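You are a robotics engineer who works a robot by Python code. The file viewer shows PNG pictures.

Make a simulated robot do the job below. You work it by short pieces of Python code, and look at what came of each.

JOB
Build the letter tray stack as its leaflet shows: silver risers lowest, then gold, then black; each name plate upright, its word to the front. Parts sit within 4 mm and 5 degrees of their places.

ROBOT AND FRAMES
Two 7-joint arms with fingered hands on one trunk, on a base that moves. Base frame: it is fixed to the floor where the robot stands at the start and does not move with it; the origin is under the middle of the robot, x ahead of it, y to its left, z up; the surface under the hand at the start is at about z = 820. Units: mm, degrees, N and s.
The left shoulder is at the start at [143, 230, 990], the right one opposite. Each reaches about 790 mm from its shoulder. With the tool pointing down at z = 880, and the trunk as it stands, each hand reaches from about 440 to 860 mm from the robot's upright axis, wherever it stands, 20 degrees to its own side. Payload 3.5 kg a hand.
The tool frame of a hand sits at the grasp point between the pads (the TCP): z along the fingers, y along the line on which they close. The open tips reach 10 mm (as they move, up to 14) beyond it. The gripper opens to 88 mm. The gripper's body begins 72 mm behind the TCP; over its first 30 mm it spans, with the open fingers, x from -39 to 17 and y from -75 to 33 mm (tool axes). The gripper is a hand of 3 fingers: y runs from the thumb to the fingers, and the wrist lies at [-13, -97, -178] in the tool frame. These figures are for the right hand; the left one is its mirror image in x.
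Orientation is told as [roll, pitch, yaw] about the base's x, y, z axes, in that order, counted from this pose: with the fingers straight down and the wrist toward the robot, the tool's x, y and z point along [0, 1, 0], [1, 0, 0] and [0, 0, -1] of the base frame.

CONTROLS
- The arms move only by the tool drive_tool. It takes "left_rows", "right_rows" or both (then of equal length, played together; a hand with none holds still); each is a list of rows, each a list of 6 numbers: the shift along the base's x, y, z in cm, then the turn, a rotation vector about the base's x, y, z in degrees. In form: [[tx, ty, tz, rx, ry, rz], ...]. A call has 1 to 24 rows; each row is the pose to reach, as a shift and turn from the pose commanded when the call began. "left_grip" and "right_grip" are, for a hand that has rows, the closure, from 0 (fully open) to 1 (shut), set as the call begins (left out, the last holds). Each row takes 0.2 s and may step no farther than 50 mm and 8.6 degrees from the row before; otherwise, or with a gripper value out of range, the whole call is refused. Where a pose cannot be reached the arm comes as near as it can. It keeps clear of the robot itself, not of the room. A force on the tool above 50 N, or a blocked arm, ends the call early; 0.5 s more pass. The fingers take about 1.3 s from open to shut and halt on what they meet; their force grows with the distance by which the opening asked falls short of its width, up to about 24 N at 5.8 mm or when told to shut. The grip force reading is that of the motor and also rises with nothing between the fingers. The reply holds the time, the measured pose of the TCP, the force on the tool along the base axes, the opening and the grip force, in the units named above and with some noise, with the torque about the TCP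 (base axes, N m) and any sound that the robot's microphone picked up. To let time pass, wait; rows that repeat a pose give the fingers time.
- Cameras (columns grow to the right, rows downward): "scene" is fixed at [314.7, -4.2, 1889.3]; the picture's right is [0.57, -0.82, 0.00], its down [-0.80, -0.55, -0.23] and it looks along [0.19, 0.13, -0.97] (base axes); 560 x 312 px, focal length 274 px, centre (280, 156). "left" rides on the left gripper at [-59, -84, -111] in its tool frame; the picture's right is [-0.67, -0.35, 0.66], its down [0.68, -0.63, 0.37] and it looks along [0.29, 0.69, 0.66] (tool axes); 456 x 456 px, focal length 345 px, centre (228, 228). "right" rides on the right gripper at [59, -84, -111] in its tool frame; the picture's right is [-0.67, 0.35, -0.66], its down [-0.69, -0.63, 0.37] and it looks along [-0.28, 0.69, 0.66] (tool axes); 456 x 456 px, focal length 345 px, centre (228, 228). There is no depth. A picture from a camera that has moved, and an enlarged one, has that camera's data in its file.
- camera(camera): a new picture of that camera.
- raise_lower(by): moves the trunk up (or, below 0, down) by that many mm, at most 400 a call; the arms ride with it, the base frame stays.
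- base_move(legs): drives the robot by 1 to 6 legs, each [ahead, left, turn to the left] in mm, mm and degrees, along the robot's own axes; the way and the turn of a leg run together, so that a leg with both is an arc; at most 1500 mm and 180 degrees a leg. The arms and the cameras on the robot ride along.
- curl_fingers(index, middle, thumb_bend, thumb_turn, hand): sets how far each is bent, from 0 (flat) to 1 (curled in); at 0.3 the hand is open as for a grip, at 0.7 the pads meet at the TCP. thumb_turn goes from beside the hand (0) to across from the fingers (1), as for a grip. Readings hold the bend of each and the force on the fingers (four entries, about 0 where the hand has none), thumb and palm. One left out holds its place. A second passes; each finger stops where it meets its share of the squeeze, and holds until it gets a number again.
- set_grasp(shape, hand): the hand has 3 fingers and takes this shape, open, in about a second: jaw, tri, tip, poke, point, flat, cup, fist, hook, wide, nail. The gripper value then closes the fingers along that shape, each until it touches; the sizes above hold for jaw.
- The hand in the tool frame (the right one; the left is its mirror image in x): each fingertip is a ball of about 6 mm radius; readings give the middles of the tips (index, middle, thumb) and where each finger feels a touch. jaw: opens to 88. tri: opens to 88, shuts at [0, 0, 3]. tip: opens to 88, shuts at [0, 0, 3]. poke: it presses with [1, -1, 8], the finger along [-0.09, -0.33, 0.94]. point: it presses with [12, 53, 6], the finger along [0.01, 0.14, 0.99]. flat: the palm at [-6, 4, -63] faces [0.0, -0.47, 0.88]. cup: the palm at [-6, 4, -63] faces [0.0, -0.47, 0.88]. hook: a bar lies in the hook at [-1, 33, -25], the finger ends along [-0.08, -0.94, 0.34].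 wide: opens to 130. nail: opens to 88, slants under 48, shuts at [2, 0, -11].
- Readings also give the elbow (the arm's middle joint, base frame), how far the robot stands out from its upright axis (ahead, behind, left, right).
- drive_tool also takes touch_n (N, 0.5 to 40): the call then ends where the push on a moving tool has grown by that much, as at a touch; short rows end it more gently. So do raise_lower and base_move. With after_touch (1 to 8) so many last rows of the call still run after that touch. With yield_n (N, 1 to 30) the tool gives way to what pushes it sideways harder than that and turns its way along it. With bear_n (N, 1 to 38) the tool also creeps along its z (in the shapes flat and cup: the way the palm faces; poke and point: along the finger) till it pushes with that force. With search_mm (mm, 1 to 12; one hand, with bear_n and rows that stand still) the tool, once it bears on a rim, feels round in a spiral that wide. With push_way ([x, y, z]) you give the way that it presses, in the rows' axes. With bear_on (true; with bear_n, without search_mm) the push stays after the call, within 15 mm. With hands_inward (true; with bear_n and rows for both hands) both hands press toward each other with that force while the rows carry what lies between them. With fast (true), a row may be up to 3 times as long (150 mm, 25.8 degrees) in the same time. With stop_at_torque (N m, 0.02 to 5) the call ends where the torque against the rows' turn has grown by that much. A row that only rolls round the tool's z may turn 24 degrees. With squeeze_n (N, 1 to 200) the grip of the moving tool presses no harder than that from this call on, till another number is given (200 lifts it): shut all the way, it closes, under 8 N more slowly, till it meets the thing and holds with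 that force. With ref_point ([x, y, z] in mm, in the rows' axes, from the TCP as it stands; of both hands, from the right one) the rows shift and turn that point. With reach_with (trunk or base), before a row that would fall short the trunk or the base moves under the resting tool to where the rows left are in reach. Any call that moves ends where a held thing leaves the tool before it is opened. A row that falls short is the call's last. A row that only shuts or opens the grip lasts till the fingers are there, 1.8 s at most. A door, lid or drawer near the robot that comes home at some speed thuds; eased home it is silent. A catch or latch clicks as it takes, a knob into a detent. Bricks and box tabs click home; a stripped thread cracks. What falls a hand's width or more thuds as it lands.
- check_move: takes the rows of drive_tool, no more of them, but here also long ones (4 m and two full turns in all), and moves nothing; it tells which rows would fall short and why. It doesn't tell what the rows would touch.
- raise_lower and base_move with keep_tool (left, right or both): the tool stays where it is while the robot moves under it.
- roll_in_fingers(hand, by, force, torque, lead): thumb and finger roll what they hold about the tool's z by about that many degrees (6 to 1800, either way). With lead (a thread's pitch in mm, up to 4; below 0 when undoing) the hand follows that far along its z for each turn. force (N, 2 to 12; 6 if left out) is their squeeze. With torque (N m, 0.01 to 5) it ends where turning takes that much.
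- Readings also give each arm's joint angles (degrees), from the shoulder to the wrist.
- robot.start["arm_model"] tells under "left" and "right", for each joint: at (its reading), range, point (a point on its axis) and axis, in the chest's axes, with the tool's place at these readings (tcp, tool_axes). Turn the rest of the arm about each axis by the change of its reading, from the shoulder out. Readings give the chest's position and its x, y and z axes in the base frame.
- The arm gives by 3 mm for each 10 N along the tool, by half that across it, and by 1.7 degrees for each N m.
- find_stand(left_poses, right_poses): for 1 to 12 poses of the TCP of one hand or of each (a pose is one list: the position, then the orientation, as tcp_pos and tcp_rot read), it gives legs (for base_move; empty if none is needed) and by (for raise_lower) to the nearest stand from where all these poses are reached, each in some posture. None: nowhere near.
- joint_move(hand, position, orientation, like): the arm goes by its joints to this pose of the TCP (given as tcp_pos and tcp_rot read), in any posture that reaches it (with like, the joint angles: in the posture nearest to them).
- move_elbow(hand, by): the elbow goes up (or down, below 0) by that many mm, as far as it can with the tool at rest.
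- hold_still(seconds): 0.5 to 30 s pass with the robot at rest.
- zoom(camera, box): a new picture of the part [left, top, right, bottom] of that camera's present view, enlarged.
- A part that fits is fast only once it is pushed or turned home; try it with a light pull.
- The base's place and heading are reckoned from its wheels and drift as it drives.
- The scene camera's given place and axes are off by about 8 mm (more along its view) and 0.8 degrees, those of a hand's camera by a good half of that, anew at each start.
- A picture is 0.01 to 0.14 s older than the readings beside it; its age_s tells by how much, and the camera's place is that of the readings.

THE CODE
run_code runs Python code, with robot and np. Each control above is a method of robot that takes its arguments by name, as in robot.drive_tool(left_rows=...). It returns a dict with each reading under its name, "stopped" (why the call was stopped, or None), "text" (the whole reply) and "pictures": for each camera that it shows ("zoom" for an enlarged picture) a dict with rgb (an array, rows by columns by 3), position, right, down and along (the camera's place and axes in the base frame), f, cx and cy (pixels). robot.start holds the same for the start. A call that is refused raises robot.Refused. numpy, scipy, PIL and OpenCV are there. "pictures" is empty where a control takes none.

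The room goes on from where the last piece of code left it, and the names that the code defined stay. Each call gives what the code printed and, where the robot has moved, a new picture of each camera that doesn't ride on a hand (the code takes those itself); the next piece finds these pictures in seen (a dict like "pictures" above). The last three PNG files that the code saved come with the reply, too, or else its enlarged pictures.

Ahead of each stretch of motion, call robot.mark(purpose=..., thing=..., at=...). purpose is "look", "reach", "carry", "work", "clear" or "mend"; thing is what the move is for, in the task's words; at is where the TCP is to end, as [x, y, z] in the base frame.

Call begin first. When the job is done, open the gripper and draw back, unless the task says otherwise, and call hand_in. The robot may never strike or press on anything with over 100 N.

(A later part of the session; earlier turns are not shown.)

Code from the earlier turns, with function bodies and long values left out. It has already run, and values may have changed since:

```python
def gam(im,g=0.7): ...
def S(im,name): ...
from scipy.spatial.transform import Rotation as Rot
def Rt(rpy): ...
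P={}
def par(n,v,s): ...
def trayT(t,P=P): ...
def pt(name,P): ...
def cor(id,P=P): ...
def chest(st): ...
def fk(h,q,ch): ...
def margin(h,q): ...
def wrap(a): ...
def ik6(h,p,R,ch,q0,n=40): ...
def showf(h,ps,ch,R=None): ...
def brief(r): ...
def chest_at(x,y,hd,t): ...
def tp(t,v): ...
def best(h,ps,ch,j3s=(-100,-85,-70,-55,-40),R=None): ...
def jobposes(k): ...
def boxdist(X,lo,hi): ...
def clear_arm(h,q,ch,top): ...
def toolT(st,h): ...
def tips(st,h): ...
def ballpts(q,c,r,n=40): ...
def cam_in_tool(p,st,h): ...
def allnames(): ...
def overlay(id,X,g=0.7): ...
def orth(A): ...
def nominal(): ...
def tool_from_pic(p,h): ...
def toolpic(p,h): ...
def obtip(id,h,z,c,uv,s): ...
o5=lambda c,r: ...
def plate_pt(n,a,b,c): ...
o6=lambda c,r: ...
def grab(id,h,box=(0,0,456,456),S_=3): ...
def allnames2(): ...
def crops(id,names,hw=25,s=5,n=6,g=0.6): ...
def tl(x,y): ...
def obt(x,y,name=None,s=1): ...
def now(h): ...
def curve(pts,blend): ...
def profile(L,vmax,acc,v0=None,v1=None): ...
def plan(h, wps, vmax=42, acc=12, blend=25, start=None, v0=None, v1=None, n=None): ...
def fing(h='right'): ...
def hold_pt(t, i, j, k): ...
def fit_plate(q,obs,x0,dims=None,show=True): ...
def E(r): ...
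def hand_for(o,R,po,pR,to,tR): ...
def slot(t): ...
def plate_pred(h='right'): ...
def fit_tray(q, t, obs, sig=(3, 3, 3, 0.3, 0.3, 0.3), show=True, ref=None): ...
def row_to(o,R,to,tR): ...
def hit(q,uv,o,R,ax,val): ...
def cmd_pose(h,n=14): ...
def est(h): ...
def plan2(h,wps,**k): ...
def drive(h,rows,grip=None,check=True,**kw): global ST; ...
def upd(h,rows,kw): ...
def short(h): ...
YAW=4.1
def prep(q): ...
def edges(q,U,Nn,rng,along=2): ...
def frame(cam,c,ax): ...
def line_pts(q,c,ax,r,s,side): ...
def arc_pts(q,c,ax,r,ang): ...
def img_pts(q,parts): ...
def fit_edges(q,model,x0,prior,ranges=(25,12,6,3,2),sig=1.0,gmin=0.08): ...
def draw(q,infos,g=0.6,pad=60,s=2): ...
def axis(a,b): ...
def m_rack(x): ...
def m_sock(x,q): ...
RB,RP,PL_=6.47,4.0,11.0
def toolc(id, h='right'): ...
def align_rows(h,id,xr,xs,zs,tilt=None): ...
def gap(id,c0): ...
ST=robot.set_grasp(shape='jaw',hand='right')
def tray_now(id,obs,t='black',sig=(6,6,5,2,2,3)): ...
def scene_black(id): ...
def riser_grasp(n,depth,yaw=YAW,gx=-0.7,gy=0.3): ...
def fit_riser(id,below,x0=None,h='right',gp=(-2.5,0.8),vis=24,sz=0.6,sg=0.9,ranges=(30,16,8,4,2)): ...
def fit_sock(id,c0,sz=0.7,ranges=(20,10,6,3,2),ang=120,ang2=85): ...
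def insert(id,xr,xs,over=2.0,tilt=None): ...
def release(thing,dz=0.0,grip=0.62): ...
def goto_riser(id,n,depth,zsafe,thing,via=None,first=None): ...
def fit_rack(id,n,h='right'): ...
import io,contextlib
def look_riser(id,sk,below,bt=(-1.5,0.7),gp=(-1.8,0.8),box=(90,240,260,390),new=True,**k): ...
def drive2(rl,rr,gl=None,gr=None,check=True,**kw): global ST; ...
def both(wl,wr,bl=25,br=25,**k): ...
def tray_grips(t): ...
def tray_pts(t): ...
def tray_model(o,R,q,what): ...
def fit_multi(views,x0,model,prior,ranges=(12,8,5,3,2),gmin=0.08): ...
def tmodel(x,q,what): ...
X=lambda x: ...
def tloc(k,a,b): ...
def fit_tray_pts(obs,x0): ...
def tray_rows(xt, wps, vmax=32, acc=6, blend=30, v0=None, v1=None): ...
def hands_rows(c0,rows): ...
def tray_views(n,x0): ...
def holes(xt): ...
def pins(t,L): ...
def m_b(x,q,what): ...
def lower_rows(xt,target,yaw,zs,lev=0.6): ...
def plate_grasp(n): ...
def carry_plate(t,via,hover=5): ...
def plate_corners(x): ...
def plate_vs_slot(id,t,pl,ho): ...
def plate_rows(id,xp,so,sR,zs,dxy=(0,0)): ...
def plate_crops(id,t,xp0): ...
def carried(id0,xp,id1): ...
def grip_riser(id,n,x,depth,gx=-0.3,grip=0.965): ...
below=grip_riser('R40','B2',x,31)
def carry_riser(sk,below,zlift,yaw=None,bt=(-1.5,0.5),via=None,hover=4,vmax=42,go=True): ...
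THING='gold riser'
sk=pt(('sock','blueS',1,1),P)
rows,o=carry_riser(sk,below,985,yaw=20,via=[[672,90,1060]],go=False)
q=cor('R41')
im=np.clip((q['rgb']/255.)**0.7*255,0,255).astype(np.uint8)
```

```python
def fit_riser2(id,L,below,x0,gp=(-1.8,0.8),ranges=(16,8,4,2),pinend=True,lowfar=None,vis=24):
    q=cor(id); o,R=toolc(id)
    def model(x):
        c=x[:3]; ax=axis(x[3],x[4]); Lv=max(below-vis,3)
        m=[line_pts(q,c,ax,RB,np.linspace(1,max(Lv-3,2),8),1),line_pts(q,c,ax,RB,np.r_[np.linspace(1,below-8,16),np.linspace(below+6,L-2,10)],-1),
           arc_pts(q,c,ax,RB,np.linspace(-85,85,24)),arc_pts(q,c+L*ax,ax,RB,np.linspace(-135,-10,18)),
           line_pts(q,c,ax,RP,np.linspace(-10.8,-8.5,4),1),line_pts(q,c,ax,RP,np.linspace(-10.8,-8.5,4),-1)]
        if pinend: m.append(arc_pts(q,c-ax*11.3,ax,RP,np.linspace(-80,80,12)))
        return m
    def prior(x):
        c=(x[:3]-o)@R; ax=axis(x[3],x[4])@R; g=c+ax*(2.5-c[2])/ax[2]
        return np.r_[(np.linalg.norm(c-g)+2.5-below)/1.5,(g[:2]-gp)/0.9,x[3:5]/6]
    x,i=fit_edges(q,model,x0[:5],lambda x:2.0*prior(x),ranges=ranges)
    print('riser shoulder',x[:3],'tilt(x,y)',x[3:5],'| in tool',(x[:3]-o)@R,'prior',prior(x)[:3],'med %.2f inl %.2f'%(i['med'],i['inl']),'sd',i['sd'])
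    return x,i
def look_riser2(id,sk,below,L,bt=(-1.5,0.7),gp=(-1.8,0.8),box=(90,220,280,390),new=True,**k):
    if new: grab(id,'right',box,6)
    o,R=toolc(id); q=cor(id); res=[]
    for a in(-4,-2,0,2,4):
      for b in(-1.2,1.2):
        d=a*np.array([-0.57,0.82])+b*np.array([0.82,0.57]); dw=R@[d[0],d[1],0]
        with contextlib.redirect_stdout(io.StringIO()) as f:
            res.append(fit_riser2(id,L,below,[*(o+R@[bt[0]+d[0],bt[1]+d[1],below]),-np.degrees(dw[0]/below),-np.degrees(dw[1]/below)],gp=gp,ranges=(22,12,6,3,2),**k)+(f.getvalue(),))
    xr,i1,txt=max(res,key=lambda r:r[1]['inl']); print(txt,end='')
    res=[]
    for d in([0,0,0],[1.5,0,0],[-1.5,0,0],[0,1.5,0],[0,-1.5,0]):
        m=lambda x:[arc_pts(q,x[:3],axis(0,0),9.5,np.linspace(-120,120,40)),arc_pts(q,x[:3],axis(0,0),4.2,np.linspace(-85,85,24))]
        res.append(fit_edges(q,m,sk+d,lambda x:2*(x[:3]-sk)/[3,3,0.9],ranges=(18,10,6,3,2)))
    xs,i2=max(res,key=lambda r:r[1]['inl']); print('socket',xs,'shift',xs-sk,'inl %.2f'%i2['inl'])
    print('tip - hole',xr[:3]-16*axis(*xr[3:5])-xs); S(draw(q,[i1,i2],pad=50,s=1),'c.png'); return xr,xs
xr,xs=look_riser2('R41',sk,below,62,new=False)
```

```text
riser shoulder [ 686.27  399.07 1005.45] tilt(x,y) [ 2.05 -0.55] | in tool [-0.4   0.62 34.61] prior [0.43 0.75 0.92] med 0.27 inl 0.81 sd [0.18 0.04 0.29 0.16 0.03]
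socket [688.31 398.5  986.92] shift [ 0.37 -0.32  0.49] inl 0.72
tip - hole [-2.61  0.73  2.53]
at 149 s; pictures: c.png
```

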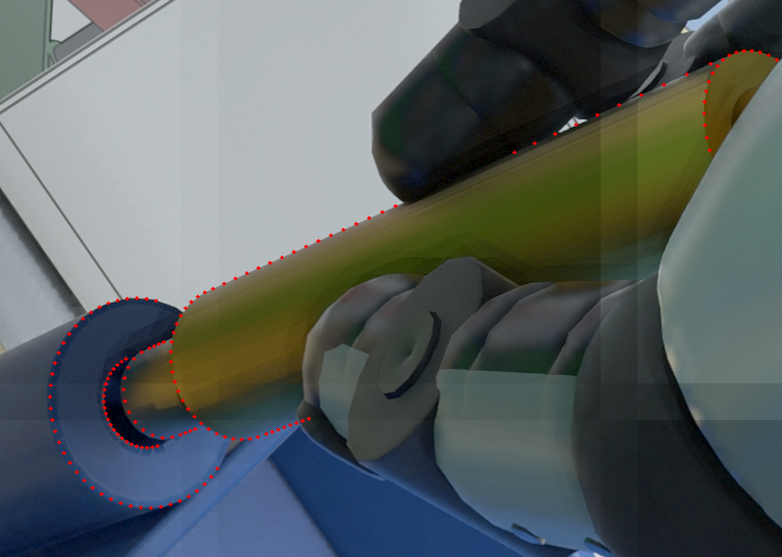

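```python
insert('R41',xr,xs,over=3.5); print(ST['stopped'])
p=grab('R42','right',(90,220,280,390),4); S(gam(p['rgb'],0.7),'a.png')
```

```text
[0.08, -0.024, -0.078, -0.546, -2.048, 0.0]
t 151.0 R cam [ 687.25  400.23 1021.1 ] [-1.   -1.7  20.08] cmd [ 686.96  399.82 1019.06] [-1.21 -1.74 20.02] F [-0.3 -0.6  4.1] T [ 0.02  0.03 -0.01] w 8.2 g 8.3 q [ 99   9 -53  48  75 -86  63] el [ 417.  133. 1140.]
tips [[5.9, 8.4, 2.8], [-8.6, 5.7, 3.1], [-0.5, -11.2, 2.4]] forces [4.0, 2.3, 0.0, 0.0, 5.7, 0.1] bend [0.7, 0.7, 0.65, 1.0] touch [[3.0, 4.7, 3.0], [-5.9, 4.0, 3.1], [-0.4, -6.1, 2.1]] w 8.2 g 8.3 meanF None
went down 22.08000000000004 of 18.52259103322035
None
R42 tcp from cam [ 687.25  400.23 1021.1 ] [-1.   -1.7  20.08]
at 151 s; pictures: scene, a.png
```

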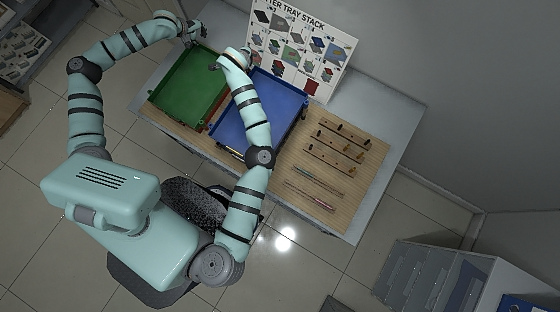

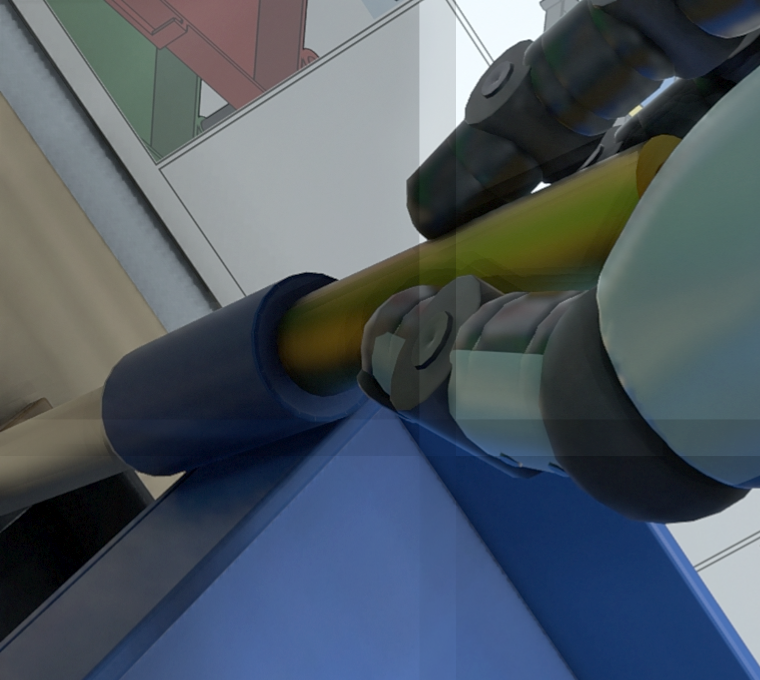

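```python
def side_exit(d=60,up=38):
    o,R=est('right'); s=-R[:,0].copy(); s[2]=0; s/=np.linalg.norm(s)
    return o[2]+up-4,list(o+s*d+[0,0,up])
release('gold riser',1.0)
z,v=side_exit()
x=goto_riser('R43','B3',31,z,'gold riser',via=[v,[692,80,1040]])
```

```text
t 153.1 R cam [ 686.52  399.72 1020.5 ] [-1.17 -1.45 19.89] cmd [ 686.96  399.82 1020.16] [-1.21 -1.74 20.02] F [ 0.6  0.3 -0.1] T [ 0.02 -0.04  0.02] w 34.0 g 0.1 q [ 99   9 -53  49  75 -86  64] el [ 419.  133. 1144.]
tips [[4.8, 22.3, 3.1], [-9.1, 23.2, 3.3], [0.0, -23.1, 1.9]] forces [0.0, 0.0, 0.0, 0.0, 0.1, 0.0] bend [0.55, 0.55, 0.54, 1.0] touch None w 34.0 g 0.1 meanF None
18
t 157.9 R cam [682.43 -61.6  882.3 ] [ 0.08 -0.13  4.19] cmd [681.54 -61.59 883.47] [ 0.  -0.   4.1] F [0.2 0.1 0.9] T [ 0.02  0.02 -0.02] w 34.4 g 0.1 q [ 54  60 -36  81  77 -71  43] el [ 310. -179. 1047.]
R43 tcp from cam [682.43 -61.6  882.3 ] [ 0.08 -0.13  4.19]
B3 shift [0.29 0.5  0.61] in tool [ 0.22 -0.54 36.53] inl 0.92
at 158 s; pictures: scene, c.png
```

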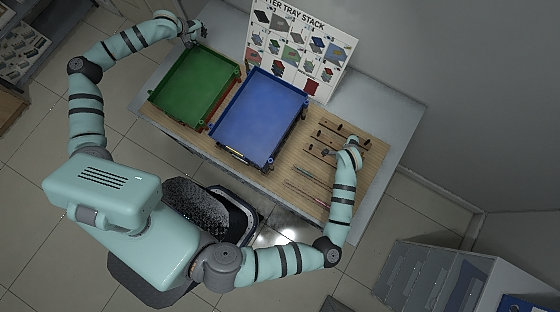

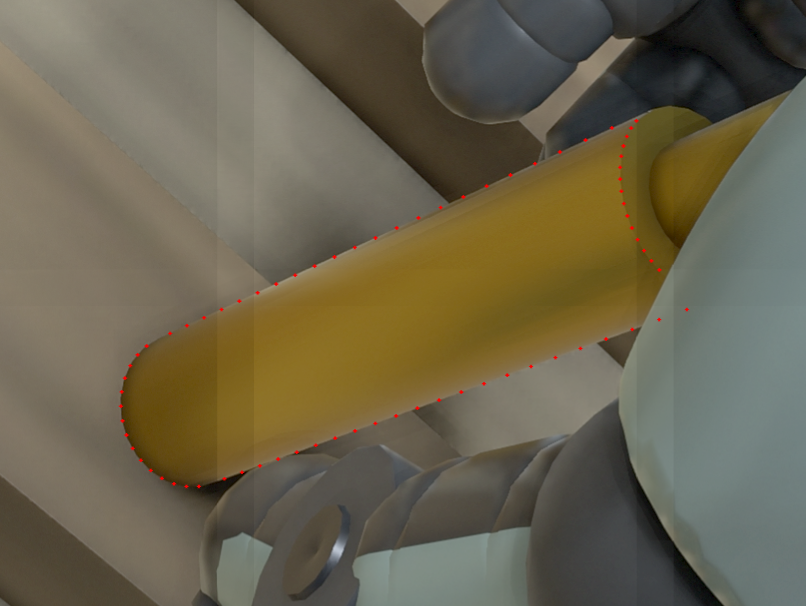

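```python
below=grip_riser('R43','B3',x,31)
assert min(ST['right_finger forces'][0],ST['right_finger forces'][4])>1.5
sk=pt(('sock','blueS',-1,1),P)
carry_riser(sk,below,985,yaw=20,bt=(-0.8,0.3),via=[[610,70,1060]])
xr,xs=look_riser2('R44',sk,below,62)
```

```text
d [-0.8   0.52 -2.53]
t 160.1 R cam [682.16 -60.84 878.72] [-0.06 -0.04  4.16] cmd [680.74 -61.07 880.94] [ 0.  -0.   4.1] F [-0.3 -0.5 -0.1] T [-0.01  0.01 -0.03] w 7.5 g 5.7 q [ 54  60 -36  82  77 -71  44] el [ 311. -176. 1046.]
tips [[5.2, 8.0, 3.7], [-9.2, 8.1, 2.8], [0.0, -11.1, 1.9]] forces [3.3, 1.9, 0.1, 0.1, 4.7, 0.0] bend [0.69, 0.68, 0.66, 1.0] touch [[2.1, 5.1, 3.1], [-7.4, 4.7, 2.9], [-1.4, -6.1, 1.8]] w 7.5 g 5.7 meanF [-0.17, 0.11, -0.01]
20
t 165.2 R cam [ 438.5   379.76 1039.96] [ 0.12 -0.05 19.89] cmd [ 437.55  380.83 1041.14] [ 0. -0. 20.] F [-0.3 -0.7  0. ] T [ 0.01  0.01 -0.01] w 6.9 g 8.1 q [ 104   25  -65  114  102 -117  128] el [ 426.   57. 1190.]
tips [[4.6, 6.8, 3.4], [-8.4, 9.0, 3.1], [0.4, -10.2, 2.2]] forces [4.1, 4.5, 0.0, 0.1, 6.1, 0.0] bend [0.7, 0.68, 0.66, 1.0] touch [[2.9, 4.3, 2.7], [-7.2, 4.7, 3.6], [-1.4, -5.9, 2.3]] w 6.9 g 8.1 meanF None
R44 tcp from cam [ 438.5   379.76 1039.96] [ 0.12 -0.05 19.89]
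riser shoulder [ 438.95  378.33 1006.68] tilt(x,y) [ 2.94 -0.13] | in tool [-1.56 -0.1  33.27] prior [-0.46 -0.34  0.66] med 0.28 inl 0.85 sd [0.17 0.04 0.27 0.16 0.03]
socket [439.9  380.25 986.39] shift [ 1.    0.06 -0.05] inl 0.91
tip - hole [-1.78 -1.89  4.32]
at 165 s; pictures: scene, c.png
```

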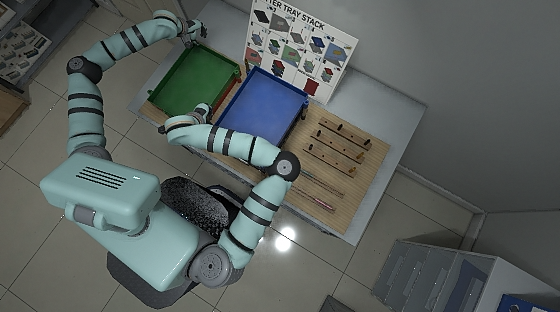

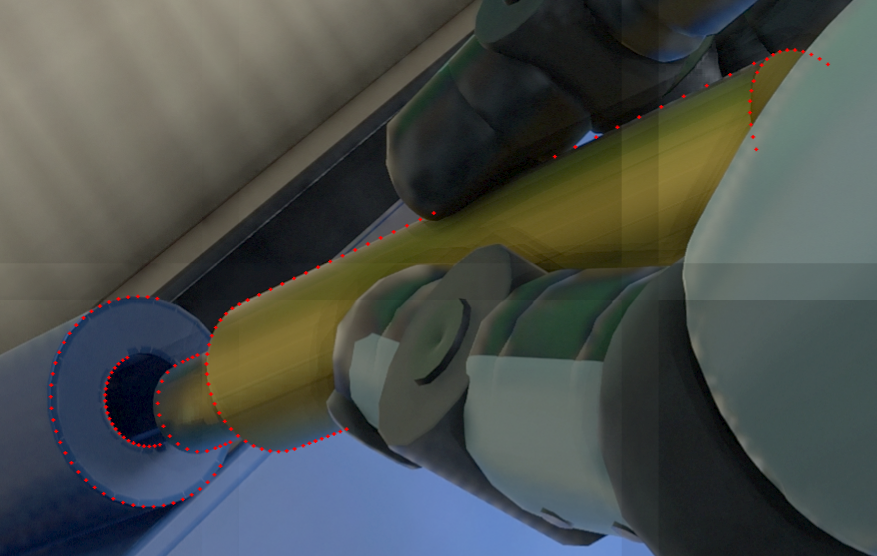

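```python
insert('R44',xr,xs,over=3.5); print(ST['stopped'])
p=grab('R45','right',(90,220,280,390),4); S(gam(p['rgb'],0.7),'a.png')
```

```text
[-0.075, 0.2, -0.257, -0.132, -2.942, 0.0]
t 167.8 R cam [ 437.4   382.51 1020.64] [-0.96 -2.92 20.42] cmd [ 436.55  383.08 1021.06] [-1.13 -2.72 20.03] F [-0.4  0.  -0.1] T [0.   0.   0.01] w 7.6 g 8.1 q [ 103   24  -68  116   96 -117  130] el [ 427.   62. 1180.]
  STOP: stopped in row 9 (right hand): the force on the tool changed by as much as was asked; the commanded pose now lies on the row's line, as far along as the tool got
tips [[4.6, 6.8, 3.4], [-9.0, 7.9, 2.9], [0.4, -10.2, 2.2]] forces [4.4, 5.1, 0.0, 0.1, 7.1, 0.0] bend [0.7, 0.69, 0.66, 1.0] touch [[3.5, 4.4, 3.1], [-7.5, 4.8, 1.1], [-1.5, -6.1, 1.3]] w 7.6 g 8.1 meanF None
went down 20.074833839608573 of 20.296541921814196
stopped in row 9 (right hand): the force on the tool changed by as much as was asked; the commanded pose now lies on the row's line, as far along as the tool got
R45 tcp from cam [ 437.4   382.51 1020.64] [-0.96 -2.92 20.42]
at 168 s; pictures: scene, a.png
```

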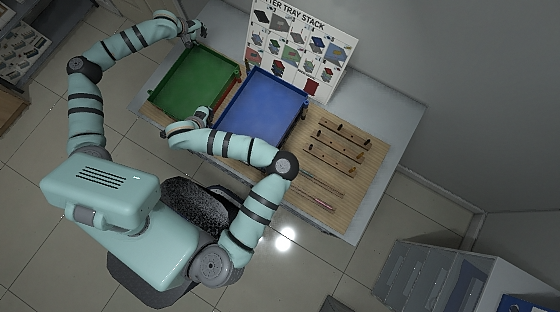

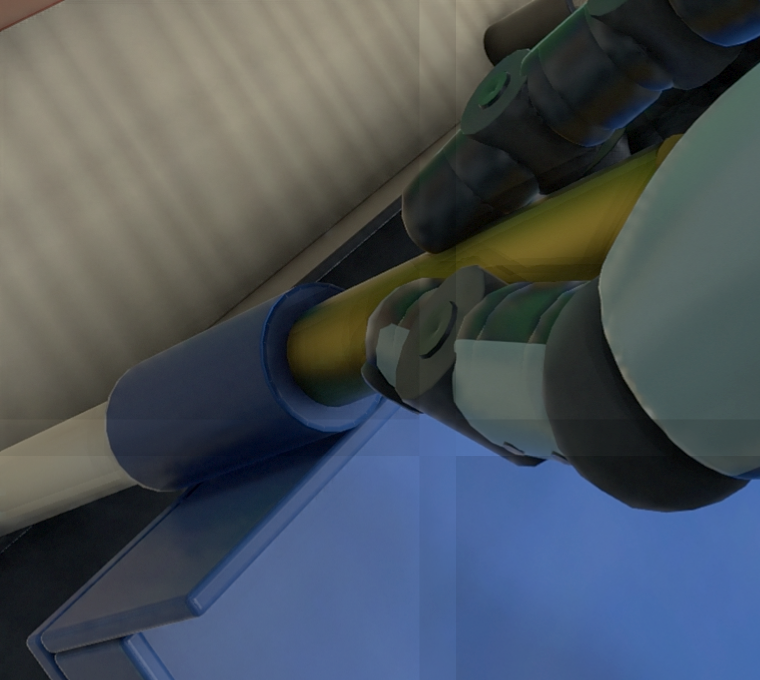

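```python
release('gold riser',0.0)
z,v=side_exit()
x=goto_riser('R46','C4',31,z,'gold riser',via=[v,[555,60,1040]])
```

```text
t 169.6 R cam [ 437.26  382.5  1020.9 ] [-0.97 -2.95 20.41] cmd [ 436.55  383.08 1021.16] [-1.13 -2.72 20.03] F [-0.5  0.4 -0.5] T [-0.03  0.    0.  ] w 33.4 g 0.0 q [ 103   24  -68  116   96 -117  130] el [ 427.   62. 1180.]
tips [[5.4, 21.9, 3.4], [-9.4, 22.7, 2.9], [0.6, -21.7, 1.4]] forces [0.0, 0.1, 0.0, 0.1, 0.0, 0.1] bend [0.55, 0.55, 0.55, 1.0] touch None w 33.4 g 0.0 meanF None
20
t 174.6 R cam [ 622.33 -125.65  882.84] [ 0.03 -0.18  4.28] cmd [ 621.26 -125.94  883.47] [ 0.  -0.   4.1] F [0.3 0.1 0.4] T [ 0.02 -0.02 -0.03] w 33.3 g 0.0 q [ 40  73 -30  92  82 -65  39] el [ 245. -225. 1068.]
R46 tcp from cam [ 622.33 -125.65  882.84] [ 0.03 -0.18  4.28]
C4 shift [ 1.52 -0.49  1.16] in tool [-1.12  0.38 36.52] inl 0.84
at 175 s; pictures: scene, c.png
```

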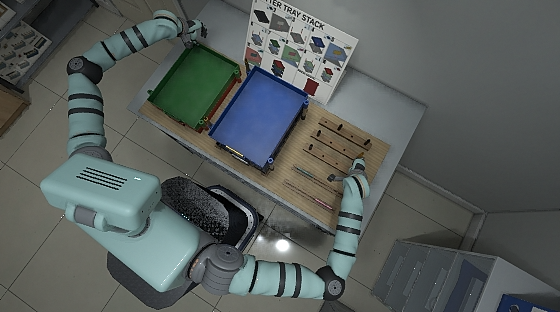

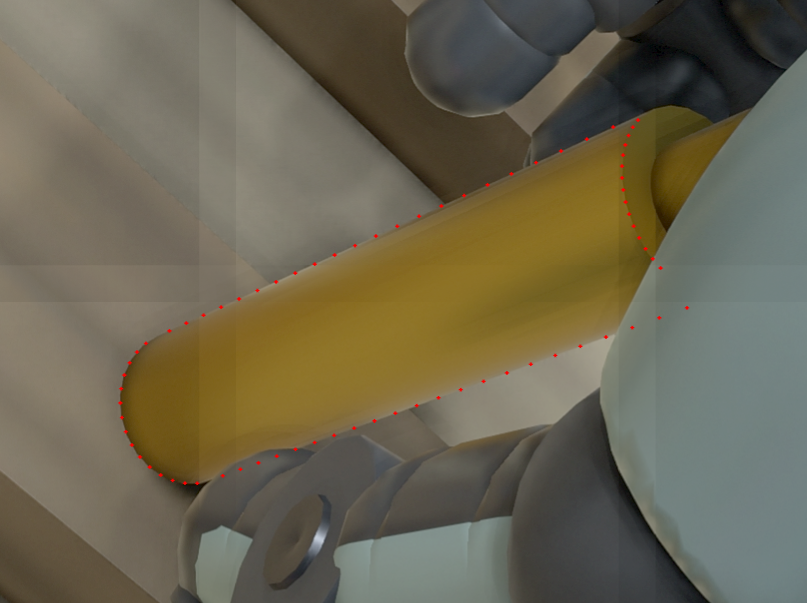

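```python
below=grip_riser('R46','C4',x,31)
assert min(ST['right_finger forces'][0],ST['right_finger forces'][4])>1.5
sk=pt(('sock','blueS',1,-1),P)
carry_riser(sk,below,980,yaw=YAW,bt=(-1.0,0.3),via=[[680,70,1056]])
xr,xs=look_riser2('R47',sk,below,62)
```

```text
d [ 0.25 -0.78 -2.52]
t 176.8 R cam [ 621.53 -126.55  880.46] [ 0.02 -0.12  4.3 ] cmd [ 621.51 -126.73  880.96] [ 0.  -0.   4.1] F [ 0.7  0.4 -0.9] T [0.04 0.   0.  ] w 9.5 g 6.7 q [ 40  73 -30  91  82 -65  38] el [ 245. -226. 1065.]
tips [[4.7, 9.1, 3.2], [-9.1, 9.9, 2.4], [-0.9, -11.0, 1.9]] forces [2.8, 0.8, 0.0, 0.0, 3.6, 0.0] bend [0.68, 0.68, 0.66, 1.0] touch [[2.7, 6.2, 3.2], [-6.1, 6.2, 2.1], [-1.4, -5.3, 2.0]] w 9.5 g 6.7 meanF [-0.2, 0.02, 0.21]
15
t 180.9 R cam [ 705.4   152.65 1039.58] [-0.01 -0.19  4.46] cmd [ 705.33  151.79 1041.14] [ 0.  -0.   4.1] F [-0.2 -0.7  0.2] T [-0.02  0.01  0.01] w 6.6 g 8.8 q [ 86  43 -48  78  85 -99  74] el [ 407.  -56. 1132.]
tips [[5.3, 8.1, 3.5], [-9.0, 7.7, 2.7], [0.7, -8.9, 2.2]] forces [4.6, 3.1, 0.1, 0.0, 6.6, 0.0] bend [0.68, 0.68, 0.67, 1.0] touch [[2.7, 5.2, 2.7], [-5.4, 6.3, 2.7], [-0.5, -4.3, 2.0]] w 6.6 g 8.8 meanF None
R47 tcp from cam [ 705.4   152.65 1039.58] [-0.01 -0.19  4.46]
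riser shoulder [ 705.69  151.01 1004.75] tilt(x,y) [3.16 0.44] | in tool [-1.65  0.05 34.84] prior [0.6  0.28 1.28] med 0.38 inl 0.90 sd [0.16 0.09 0.29 0.15 0.06]
socket [706.96 150.7  986.13] shift [ 0.46 -0.11 -0.3 ] inl 0.88
tip - hole [-2.15  0.18  2.64]
at 181 s; pictures: scene, c.png
```

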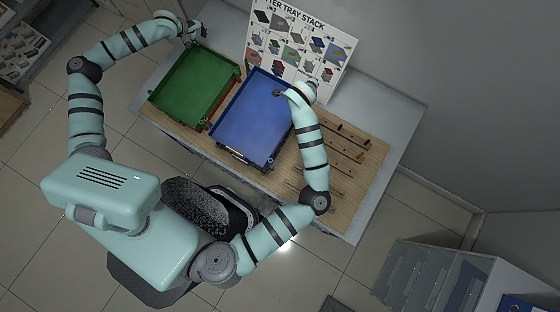

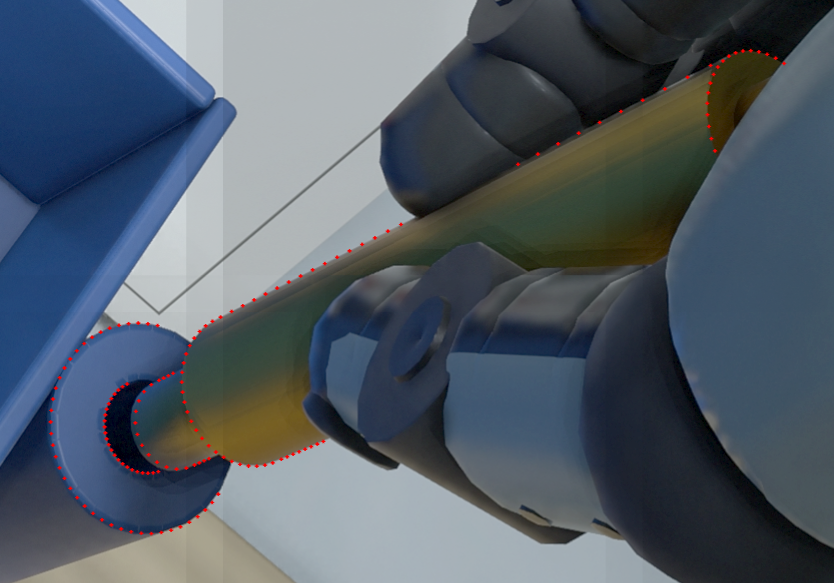

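```python
insert('R47',xr,xs,over=3.5); print(ST['stopped'])
p=grab('R48','right',(90,220,280,390),4); S(gam(p['rgb'],0.7),'a.png')
```

```text
[-0.065, -0.057, -0.087, 0.44, -3.162, 0.0]
t 183.5 R cam [ 704.62  150.98 1022.14] [ 0.54 -3.08  4.37] cmd [ 704.74  151.01 1022.15] [ 0.21 -3.19  4.09] F [-0.3  0.   1.8] T [0.   0.02 0.01] w 6.6 g 8.4 q [ 82  44 -48  82  80 -95  74] el [ 405.  -69. 1116.]
  STOP: stopped in row 9 (right hand): the force on the tool changed by as much as was asked; the commanded pose now lies on the row's line, as far along as the tool got
tips [[5.3, 8.1, 3.5], [-10.9, 7.6, 2.0], [0.7, -8.9, 2.2]] forces [4.6, 3.9, 0.0, 0.1, 7.2, 0.0] bend [0.68, 0.69, 0.67, 1.0] touch [[2.1, 6.3, 3.4], [-6.5, 5.7, 2.1], [0.3, -3.8, 2.4]] w 6.6 g 8.4 meanF None
went down 18.98833802166564 of 18.611801338107057
stopped in row 9 (right hand): the force on the tool changed by as much as was asked; the commanded pose now lies on the row's line, as far along as the tool got
R48 tcp from cam [ 704.62  150.98 1022.14] [ 0.54 -3.08  4.37]
at 183 s; pictures: scene, a.png
```

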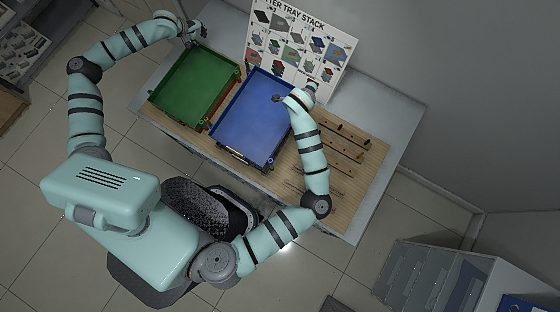

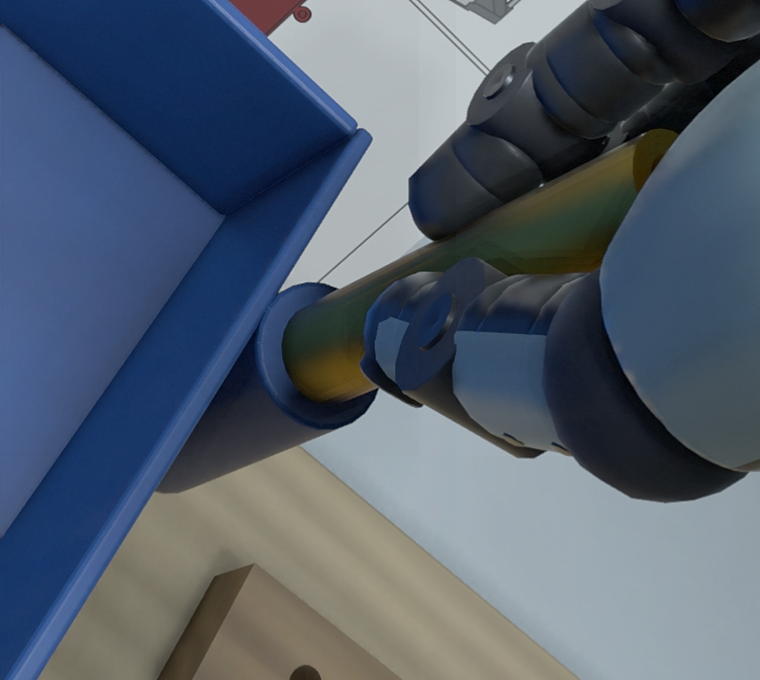

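```python
release('gold riser',0.4)
z,v=side_exit(d=70,up=34)
x=goto_riser('R49','B4',31,z,'gold riser',via=[v])
```

```text
t 185.2 R cam [ 704.48  150.49 1022.45] [ 0.51 -3.07  4.35] cmd [ 704.74  151.01 1022.65] [ 0.21 -3.19  4.09] F [ 0.1  0.3 -0.2] T [0.01 0.01 0.01] w 32.9 g 0.2 q [ 82  44 -48  82  80 -95  75] el [ 403.  -68. 1118.]
tips [[4.1, 22.1, 3.1], [-10.1, 21.9, 4.0], [0.3, -23.1, 2.0]] forces [0.0, 0.0, 0.0, 0.1, 0.0, 0.1] bend [0.55, 0.55, 0.55, 1.0] touch None w 32.9 g 0.2 meanF None
14
t 189.1 R cam [ 686.26 -121.18  882.51] [ 0.15 -0.04  4.19] cmd [ 685.85 -121.29  883.47] [ 0.  -0.   4.1] F [ 0.2  0.7 -0.6] T [-0.01  0.   -0.01] w 32.9 g 0.1 q [ 53  63 -34  73  83 -67  31] el [ 299. -185. 1056.]
R49 tcp from cam [ 686.26 -121.18  882.51] [ 0.15 -0.04  4.19]
B4 shift [ 1.   -0.82 -0.64] in tool [-1.36  0.59 37.98] inl 0.81
at 189 s; pictures: scene, c.png
```

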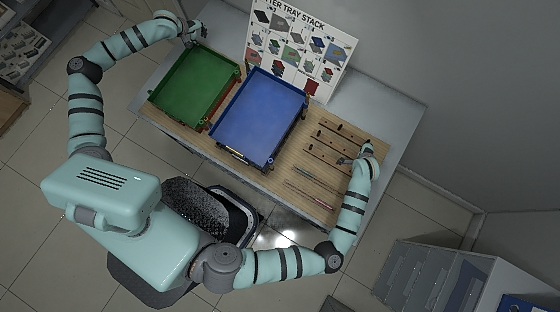

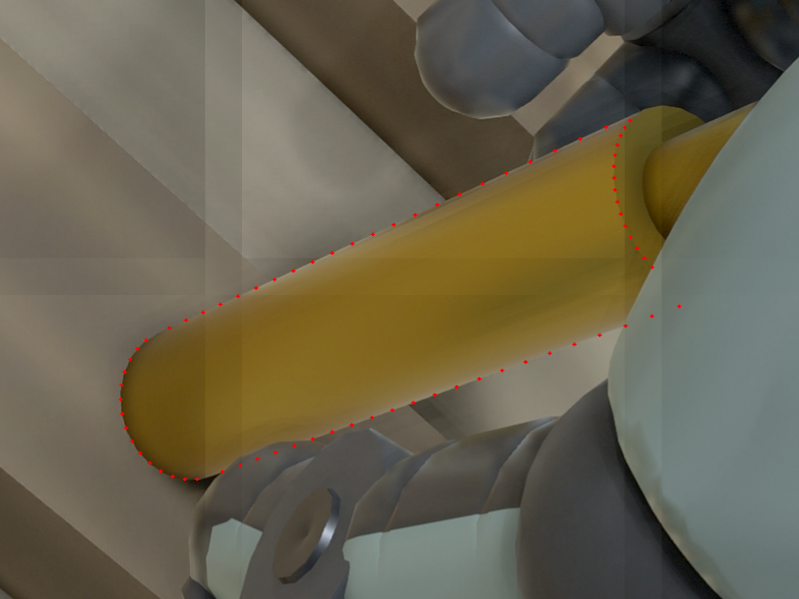

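```python
below=grip_riser('R49','B4',x,31)
assert min(ST['right_finger forces'][0],ST['right_finger forces'][4])>1.5
sk=pt(('sock','blueS',-1,-1),P)
carry_riser(sk,below,980,yaw=15,bt=(-1.3,0.0),via=[[530,50,1056]])
xr,xs=look_riser2('R50',sk,below,62)
```

```text
d [ 0.39 -0.93 -3.98]
t 191.0 R cam [ 687.79 -122.47  879.18] [ 0.24 -0.02  4.28] cmd [ 686.24 -122.21  879.49] [ 0.  -0.   4.1] F [ 0.6  0.2 -0.7] T [-0.01  0.03  0.  ] w 6.5 g 5.8 q [ 53  63 -34  73  83 -66  30] el [ 301. -183. 1053.]
tips [[5.5, 7.7, 2.8], [-9.1, 7.5, 3.1], [0.0, -11.3, 1.3]] forces [3.2, 1.4, 0.0, 0.0, 4.8, 0.0] bend [0.68, 0.69, 0.65, 1.0] touch [[2.7, 4.4, 3.7], [-5.3, 4.7, 2.3], [-0.2, -7.0, 1.5]] w 6.5 g 5.8 meanF [0.02, -0.03, 0.08]
16
t 194.7 R cam [ 456.73  134.99 1040.46] [ 0.26 -0.09 14.96] cmd [ 456.33  133.44 1041.14] [ 0. -0. 15.] F [ 0.1  0.6 -0.5] T [0.   0.02 0.01] w 5.0 g 5.1 q [  80   72  -46  140  105 -106  104] el [ 325. -183. 1167.]
tips [[5.0, 7.7, 4.1], [-8.9, 5.8, 2.8], [1.2, -11.2, 2.0]] forces [5.2, 2.8, 0.1, 0.1, 5.1, 0.1] bend [0.68, 0.7, 0.66, 1.0] touch [[3.9, 5.1, 2.8], [-6.6, 4.1, 3.1], [-0.2, -6.1, 3.0]] w 5.0 g 5.1 meanF None
R50 tcp from cam [ 456.73  134.99 1040.46] [ 0.26 -0.09 14.96]
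riser shoulder [ 456.69  134.02 1005.77] tilt(x,y) [3.09 1.48] | in tool [-1.07 -0.34 34.68] prior [0.5  1.36 0.89] med 0.34 inl 0.88 sd [0.16 0.05 0.27 0.15 0.03]
socket [458.56 132.89 986.3 ] shift [ 1.1   0.72 -0.13] inl 0.75
tip - hole [-2.74  0.72  3.5 ]
at 195 s; pictures: scene, c.png
```

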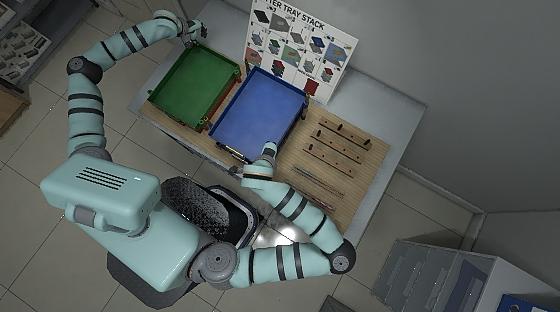

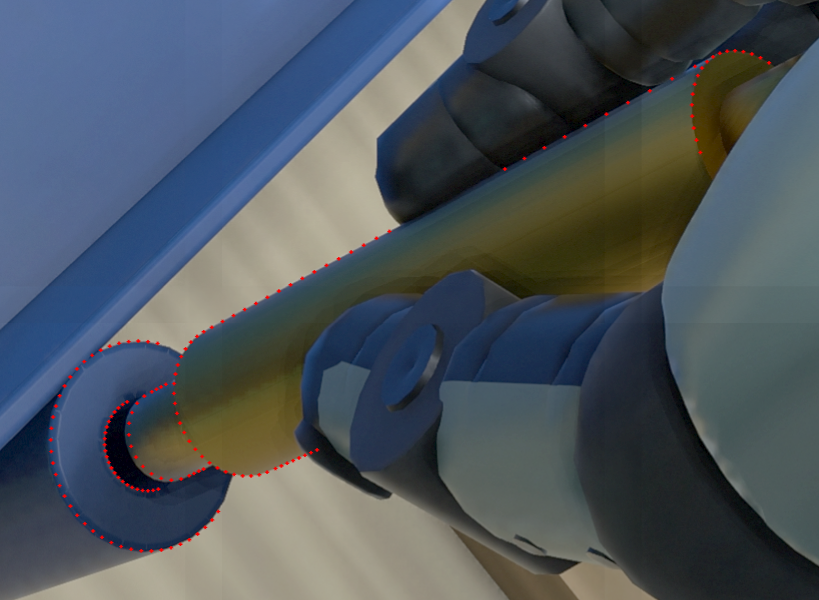

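```python
insert('R50',xr,xs,over=3.5); print(ST['stopped'])
p=grab('R51','right',(90,220,280,390),4); S(gam(p['rgb'],0.7),'a.png')
```

```text
[-0.0, -0.203, -0.171, 1.481, -3.093, 0.0]
t 197.2 R cam [ 457.6   132.29 1020.93] [ 0.94 -3.33 15.03] cmd [ 456.34  131.57 1021.21] [ 0.63 -3.37 14.98] F [-0.1 -0.7  0.6] T [-0.01  0.   -0.01] w 5.9 g 7.8 q [  73   72  -44  143   96 -103  104] el [ 312. -190. 1142.]
  STOP: stopped in row 9 (right hand): the force on the tool changed by as much as was asked; the commanded pose now lies on the row's line, as far along as the tool got
tips [[4.5, 8.1, 2.8], [-8.9, 5.8, 2.8], [0.1, -11.1, 2.5]] forces [6.0, 3.7, 0.1, 0.0, 6.8, 0.1] bend [0.69, 0.7, 0.66, 1.0] touch [[2.9, 4.8, 2.9], [-5.8, 4.4, 2.9], [-0.2, -5.6, 2.7]] w 5.9 g 7.8 meanF None
went down 19.930922247925423 of 19.47098515576704
stopped in row 9 (right hand): the force on the tool changed by as much as was asked; the commanded pose now lies on the row's line, as far along as the tool got
R51 tcp from cam [ 457.6   132.29 1020.93] [ 0.94 -3.33 15.03]
at 197 s; pictures: scene, a.png
```

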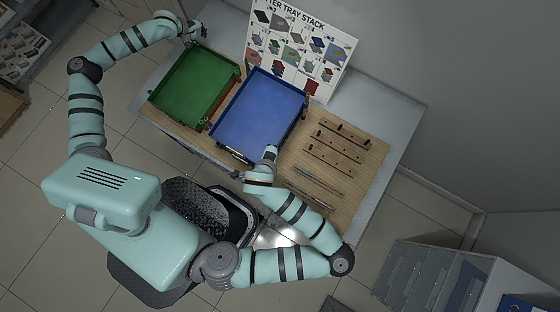

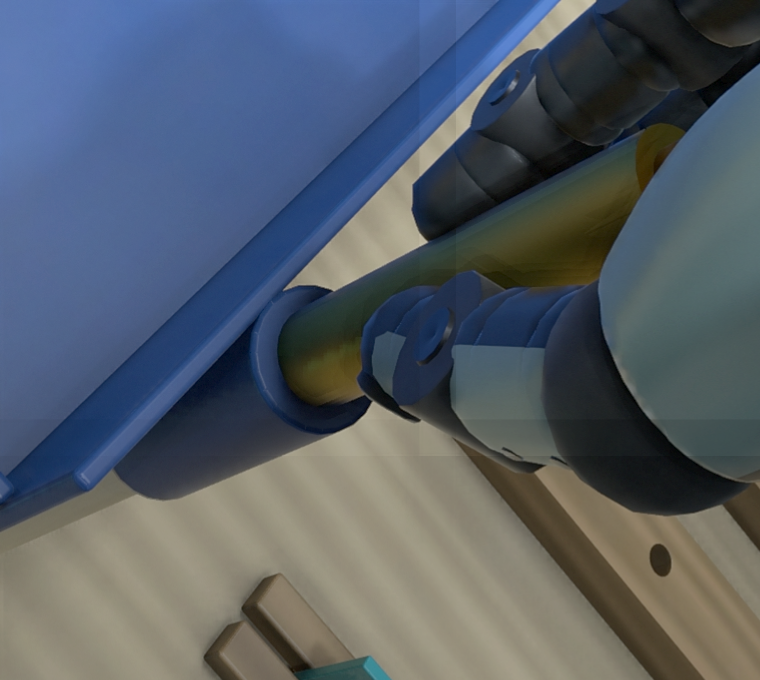

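```python
par('greenS',[*P['black'][:3],220.5,0,0],[3,3,1,2,1e-3,1e-3]); par('redS',[*P['black'][:3],303.7,0,0],[3,3,1,2,1e-3,1e-3])
print(P['black'],P['blueS'],P['green'],P['red'],P['tray'])
def stack_dist(X,level):
    # level 1: blue + gold risers; level 2: green + black risers
    o,Rb=trayT('black'); Y=(X-o)@Rb; top={1:158.4,2:259.6}[level]; L={1:78,2:60}[level]
    d=[boxdist(Y,np.array([-163,-116,0]),np.array([157,116,top])),boxdist(Y,np.array([-164,-36,0]),np.array([-157,36,top+16]))]
    for a in(1,-1):
        for b in(1,-1): d.append(boxdist(Y,np.array([a*124.9-7,b*124.4-7,0]),np.array([a*124.9+7,b*124.4+7,top+L])))
    return np.min(d,0)
def arm_dist(h,q,ch,level):
    p,R,pts,axs=fk(h,q,ch); s=np.linspace(0,1,25)[:,None]
    return [stack_dist(a+(b-a)*s,level).min() for a,b in[(pts[1],pts[3]),(pts[3],pts[5]),(pts[5],pts[6])]]
def scan(h,pos,rpy,ch,level,j3s=(-110,-100,-90,-80,-70,-60,-50,-40)):
    q=None
    for j3 in j3s:
        for seed in ([[*q[:2],j3,*q[3:]]] if q is not None else [])+[[100,30,j3,80,90,-90,100],[100,60,j3,95,110,-90,60]]:
            q_,e=ik6(h,np.array(pos,float),Rt(rpy),ch,seed,40)
            if e<.5 and q_[5]<0 and q_[3]>0:
                q=q_; print('  ',np.round(q).astype(int),'m',int(margin(h,q).min()),'el',np.round(fk(h,q,ch)[2][3]),'dist',np.round(arm_dist(h,q,ch,level))); break
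ch=chest(ST); print(ch[0])
for t,l in(('green',1),('red',2)):
    gl,gr=tray_grips(t); print(t,gl,gr); scan('right',gr,[0,0,YAW],ch,l)
print([ (j['range']) for j in robot.start['arm_model']['right']['joints']] if 'joints' in robot.start['arm_model']['right'] else robot.start['arm_model']['right'])
```

```text
[572.7  265.5    4.28  -0.     0.     0.  ] [572.7  265.5    4.28 119.3    0.     0.  ] [554.94 584.5    4.13  39.7    0.     0.  ] [554.94 584.5    4.13   0.     0.     0.  ] [157.23 114.95  39.14 124.87 124.35]
[  66.9  280.7 1132.3]
green [706.26 653.59 898.7 ] [403.53 515.4  885.2 ]
   [ 138  -14 -110   78  108  -67  138] m 9 el [ 306.  274. 1245.] dist [242. 142. 144.]
   [ 125  -10 -100   79   99  -84  142] m 12 el [ 345.  249. 1206.] dist [207. 123. 144.]
   [ 112   -9  -90   79   92 -100  144] m 13 el [ 367.  230. 1155.] dist [153. 105. 144.]
   [  99  -10  -80   79   85 -115  143] m 12 el [ 371.  218. 1098.] dist [104.  96. 144.]
   [  85  -14  -70   78   76 -128  140] m 9 el [ 356.  213. 1040.] dist [ 67.  67. 144.]
   [  71  -20  -60   78   61 -136  132] m 3 el [320. 219. 986.] dist [ 92.  90. 144.]
   [  55  -29  -50   77   35 -135  113] m -5 el [260. 237. 947.] dist [150. 118. 144.]
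   [  29  -46  -40   76  -10 -114   80] m -22 el [163. 278. 946.] dist [244. 156. 144.]
red [706.26 653.59 859.  ] [403.53 515.4  845.5 ]
   [ 129  -16 -110   75  101  -71  142] m 6 el [ 322.  273. 1204.] dist [132.  92. 143.]
   [ 116  -13 -100   76   92  -87  144] m 10 el [ 353.  247. 1161.] dist [ 80.  70. 143.]
   [ 102  -12  -90   76   84 -102  143] m 11 el [ 366.  227. 1108.] dist [ 45.  45. 143.]
   [  89  -13  -80   76   75 -115  140] m 10 el [ 360.  215. 1053.] dist [ 51.  51. 143.]
   [  75  -16  -70   75   63 -125  134] m 6 el [336. 211. 999.] dist [ 76.  76. 143.]
   [  61  -22  -60   75   46 -129  122] m 1 el [292. 217. 954.] dist [119. 101. 143.]
   [  45  -31  -50   74   19 -123  102] m -8 el [229. 237. 927.] dist [180. 126. 143.]
   [  19  -48  -40   73  -24 -101   72] m -24 el [137. 280. 943.] dist [270. 152. 143.]
{'at': [139.51, 82.23, -63.26, 107.93, -127.45, 127.27, -166.71], 'range': [[-66.0, 170.0], [-23.0, 147.0], [-147.0, 147.0], [2.0, 144.0], [-164.0, 164.0], [-164.0, 164.0], [-172.0, 172.0]], 'point': [[35.4, -173.1, 0.0], [48.1, -230.2, 33.5], [72.7, -299.9, 85.5], [135.1, -444.3, 228.7], [152.2, -383.5, 300.9], [169.3, -221.2, 406.5], [216.4, -221.2, 378.2]], 'axis': [[-0.0013, -0.9554, 0.2954], [0.7632, -0.1918, -0.617], [0.2715, -0.7714, 0.5756], [-0.9454, -0.1018, 0.3095], [0.0879, 0.8351, 0.543], [0.3261, 0.8429, -0.428], [0.8574, 0.0003, -0.5147]], 'slides': [False, False, False, False, False, False, False], 'tcp': [325.8, -208.4, 277.9], 'tool_axes': [[-0.0004, 1.0, 0.0], [0.9271, 0.0003, 0.3749], [0.3749, 0.0002, -0.9271]]}
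at 197 s; pictures: none, as the robot has not moved
```

```python
def chk(h,wps):
    o,R=est(h); rows=[np.r_[(np.array(p,float)-o)/10,Rot.from_matrix(Rt(r)@R.T).as_rotvec(degrees=True)].round(2).tolist() for p,r in wps]
    t=robot.check_move(**{h+'_rows':rows})['text']; print(h,wps[-1],'->',t.split('fingertips')[0][:500])
for z in(1112,1132,1150):
    chk('right',[([457,132,1100],[0,0,15]),([600,250,z],[0,0,20]),([688,399,z],[0,0,24])])
chk('right',[([457,132,1100],[0,0,15]),([650,-50,980],[0,0,0]),([750,-117,960],[0,0,-10]),([750,-117,868],[0,0,-10])])
gl,gr=tray_grips('redS'); print(gl,gr)
for dz in (0,30,45): chk('left',[([706,653,gl[2]+dz],[0,0,4]),(gl+[0,0,dz],[0,0,4.3])])
gl,gr=tray_grips('greenS'); print(gl,gr)
for dz in (0,45): chk('left',[([706,653,gl[2]+dz],[0,0,4]),(gl+[0,0,dz],[0,0,4.3])])
print({k:v for k,v in ST.items() if 'chest' in k or 'base' in k or 'stand' in k or 'trunk' in k})
```

```text
right ([688, 399, 1112], [0, 0, 24]) -> every row is in reach
right 
right ([688, 399, 1132], [0, 0, 24]) -> every row is in reach
right 
right ([688, 399, 1150], [0, 0, 24]) -> every row is in reach
right 
right ([750, -117, 868], [0, 0, -10]) -> every row is in reach
right 
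[ 723.84  334.97 1162.7 ] [ 421.46  196.02 1149.2 ]
left (array([ 723.84,  334.97, 1162.7 ]), [0, 0, 4.3]) -> every row is in reach
left 
left (array([ 723.84,  334.97, 1192.7 ]), [0, 0, 4.3]) -> every row is in reach
left 
left (array([ 723.84,  334.97, 1207.7 ]), [0, 0, 4.3]) -> every row is in reach
left 
[ 723.84  334.97 1079.5 ] [ 421.46  196.02 1066.  ]
left (array([ 723.84,  334.97, 1079.5 ]), [0, 0, 4.3]) -> every row is in reach
left 
left (array([ 723.84,  334.97, 1124.5 ]), [0, 0, 4.3]) -> every row is in reach
left 
{'trunk travel left (down, up)': [-210.0, 244.0], 'stands out': [713.0, 241.0, 522.0, 538.0], 'chest position': [66.9, 280.7, 1132.3], 'chest axes': [[0.9869, 0.0054, -0.1612], [-0.0056, 1.0, -0.0004], [0.1612, 0.0012, 0.9869]]}
at 197 s; pictures: scene
```

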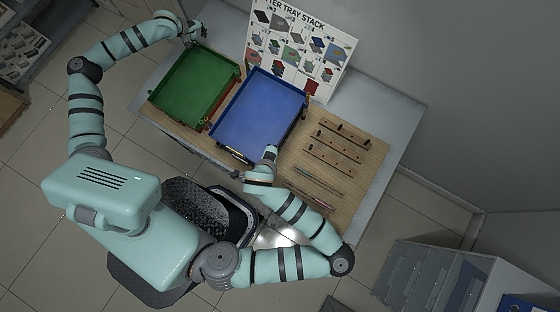

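```python
ch=chest(ST)
for q,t in [([99,9,-53,48,75,-86,63],(687,400,1021)),([102,8,-51,46,79,-89,62],(685.5,399.3,1040)),(ST['right_joint angles'],ST['right_tcp_pos']),([53,63,-34,73,83,-66,30],(687.8,-122.5,879))]:
    p,R,pts,axs=fk('right',np.array(q,float),ch); print(p,t,'sh',pts[1],'el',pts[3],'wr',pts[5],pts[6],np.linalg.norm(pts[5]-pts[1]))
for z in(1112,1132,1150):
    print(z); scan('right',[688,399,z],[0,0,24],ch,2,j3s=(-70,-55,-40))
gl,gr=tray_grips('redS')
for dz in(0,45):
    print('left',dz); scan('left',gl+[0,0,dz],[0,0,4.3],ch,2,j3s=(-85,-70,-55,-40))
```

```text
[ 687.77  391.82 1021.78] (687, 400, 1021) sh [ 125.92   47.29 1145.36] el [ 416.74  130.41 1140.58] wr [ 594.65  348.86 1196.92] [ 627.3   359.52 1154.03] 559.7345095288778
[ 677.16  402.38 1046.23] (685.5, 399.3, 1040) sh [ 125.89   47.59 1146.35] el [ 413.89  139.62 1155.71] wr [ 590.53  355.74 1223.75] [ 621.59  367.56 1179.99] 562.8909641985492
[ 452.93  132.53 1023.51] [455.5, 132.6, 1022.1] sh [ 123.99   44.64 1137.04] el [ 314.66 -190.14 1143.36] wr [ 352.98   89.9  1194.93] [ 387.28   99.75 1153.15] 240.49667672393946
[ 685.72 -121.12  888.64] (687.8, -122.5, 879) sh [ 120.01   42.81 1131.77] el [ 302.58 -185.45 1053.81] wr [ 586.42 -142.22 1064.38] [ 620.3  -139.47 1021.21] 506.27543318158644
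1112
   [117   9 -70  30 105 -81  48] m 28 el [ 396.  161. 1225.] dist [ 97.  97. 113.]
   [114   7 -55  30  92 -86  49] m 27 el [ 398.  164. 1212.] dist [ 87.  87. 113.]
   [111   4 -40  30  79 -91  48] m 26 el [ 398.  170. 1200.] dist [ 80.  80. 113.]
1132
   [120   6 -70  23 109 -82  44] m 20 el [ 386.  178. 1235.] dist [116. 116. 131.]
   [118   5 -55  22  95 -86  45] m 20 el [ 387.  179. 1227.] dist [109. 109. 131.]
   [116   3 -40  22  81 -90  45] m 20 el [ 387.  183. 1220.] dist [105. 105. 131.]
1150
left 0
   [121  30 -85  44 113 -90  73] m 42 el [ 399.  503. 1272.] dist [172. 160. 158.]
   [116  29 -70  44 103 -97  75] m 42 el [ 408.  504. 1251.] dist [158. 147. 158.]
   [ 111   26  -55   44   92 -105   76] m 42 el [ 414.  499. 1229.] dist [140. 132. 158.]
   [ 107   22  -40   44   81 -112   75] m 41 el [ 418.  489. 1209.] dist [120. 114. 158.]
left 45
   [126  24 -85  30 118 -94  66] m 28 el [ 390.  470. 1286.] dist [166. 165. 201.]
   [122  24 -70  30 106 -99  67] m 28 el [ 396.  471. 1274.] dist [156. 155. 201.]
   [ 119   22  -55   30   94 -105   68] m 28 el [ 400.  468. 1262.] dist [143. 143. 201.]
   [ 116   19  -40   30   82 -109   68] m 28 el [ 403.  461. 1250.] dist [130. 130. 201.]
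at 197 s; pictures: none, as the robot has not moved
```

```python
release('gold riser',0.2)
gl,gr=tray_grips('green'); o,R=est('right')
robot.mark(purpose='reach',thing='green tray',at=gr.tolist())
rows=plan2('right',[([o[0],o[1],1085],None),([432,270,1102],[0,0,10]),([gr[0],gr[1]-25,1100],[0,0,YAW]),(gr+[0,0,50],None)],vmax=44,acc=10,blend=[22,40,45])
print(np.round(np.array(rows)[:,:3]*10+o))
drive('right',rows,grip=0.68)
ch=chest(ST); print(ch[0],arm_dist('right',np.array(ST['right_joint angles']),ch,1))
```

```text
t 199.4 R cam [ 457.17  132.67 1019.91] [ 0.97 -3.21 14.86] cmd [ 456.34  131.57 1021.51] [ 0.63 -3.37 14.98] F [0.2 0.7 0.2] T [0.   0.01 0.  ] w 32.5 g 0.1 q [  73   72  -44  143   96 -103  104] el [ 312. -190. 1142.]
tips [[5.3, 23.1, 3.6], [-10.1, 22.0, 3.2], [-0.4, -22.3, 3.2]] forces [0.0, 0.0, 0.1, 0.0, 0.0, 0.0] bend [0.55, 0.55, 0.55, 1.0] touch None w 32.5 g 0.1 meanF None
[[ 457.  132. 1031.]
 [ 457.  132. 1050.]
 [ 456.  136. 1079.]
 [ 450.  172. 1090.]
 [ 442.  215. 1095.]
 [ 434.  258. 1100.]
 [ 428.  301. 1102.]
 [ 422.  344. 1101.]
 [ 417.  387. 1101.]
 [ 411.  430. 1101.]
 [ 406.  472. 1095.]
 [ 404.  496. 1060.]
 [ 404.  503. 1017.]
 [ 404.  508.  982.]
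 [ 404.  512.  957.]
 [ 404.  515.  941.]
 [ 404.  515.  935.]]
t 204.5 R cam [402.56 514.46 935.06] [-0.1   0.03  4.09] cmd [402.74 515.4  935.9 ] [0.  0.  4.1] F [ 0.5 -0.1 -0.5] T [-0.01 -0.02  0.01] w 29.9 g 0.0 q [ 108   -7  -77   82   94 -117  146] el [ 375.  218. 1143.]
[  67.6  283.1 1131. ] [np.float64(136.66030213725364), np.float64(114.42426198056359), np.float64(148.19637462983303)]
at 204 s; pictures: scene
```

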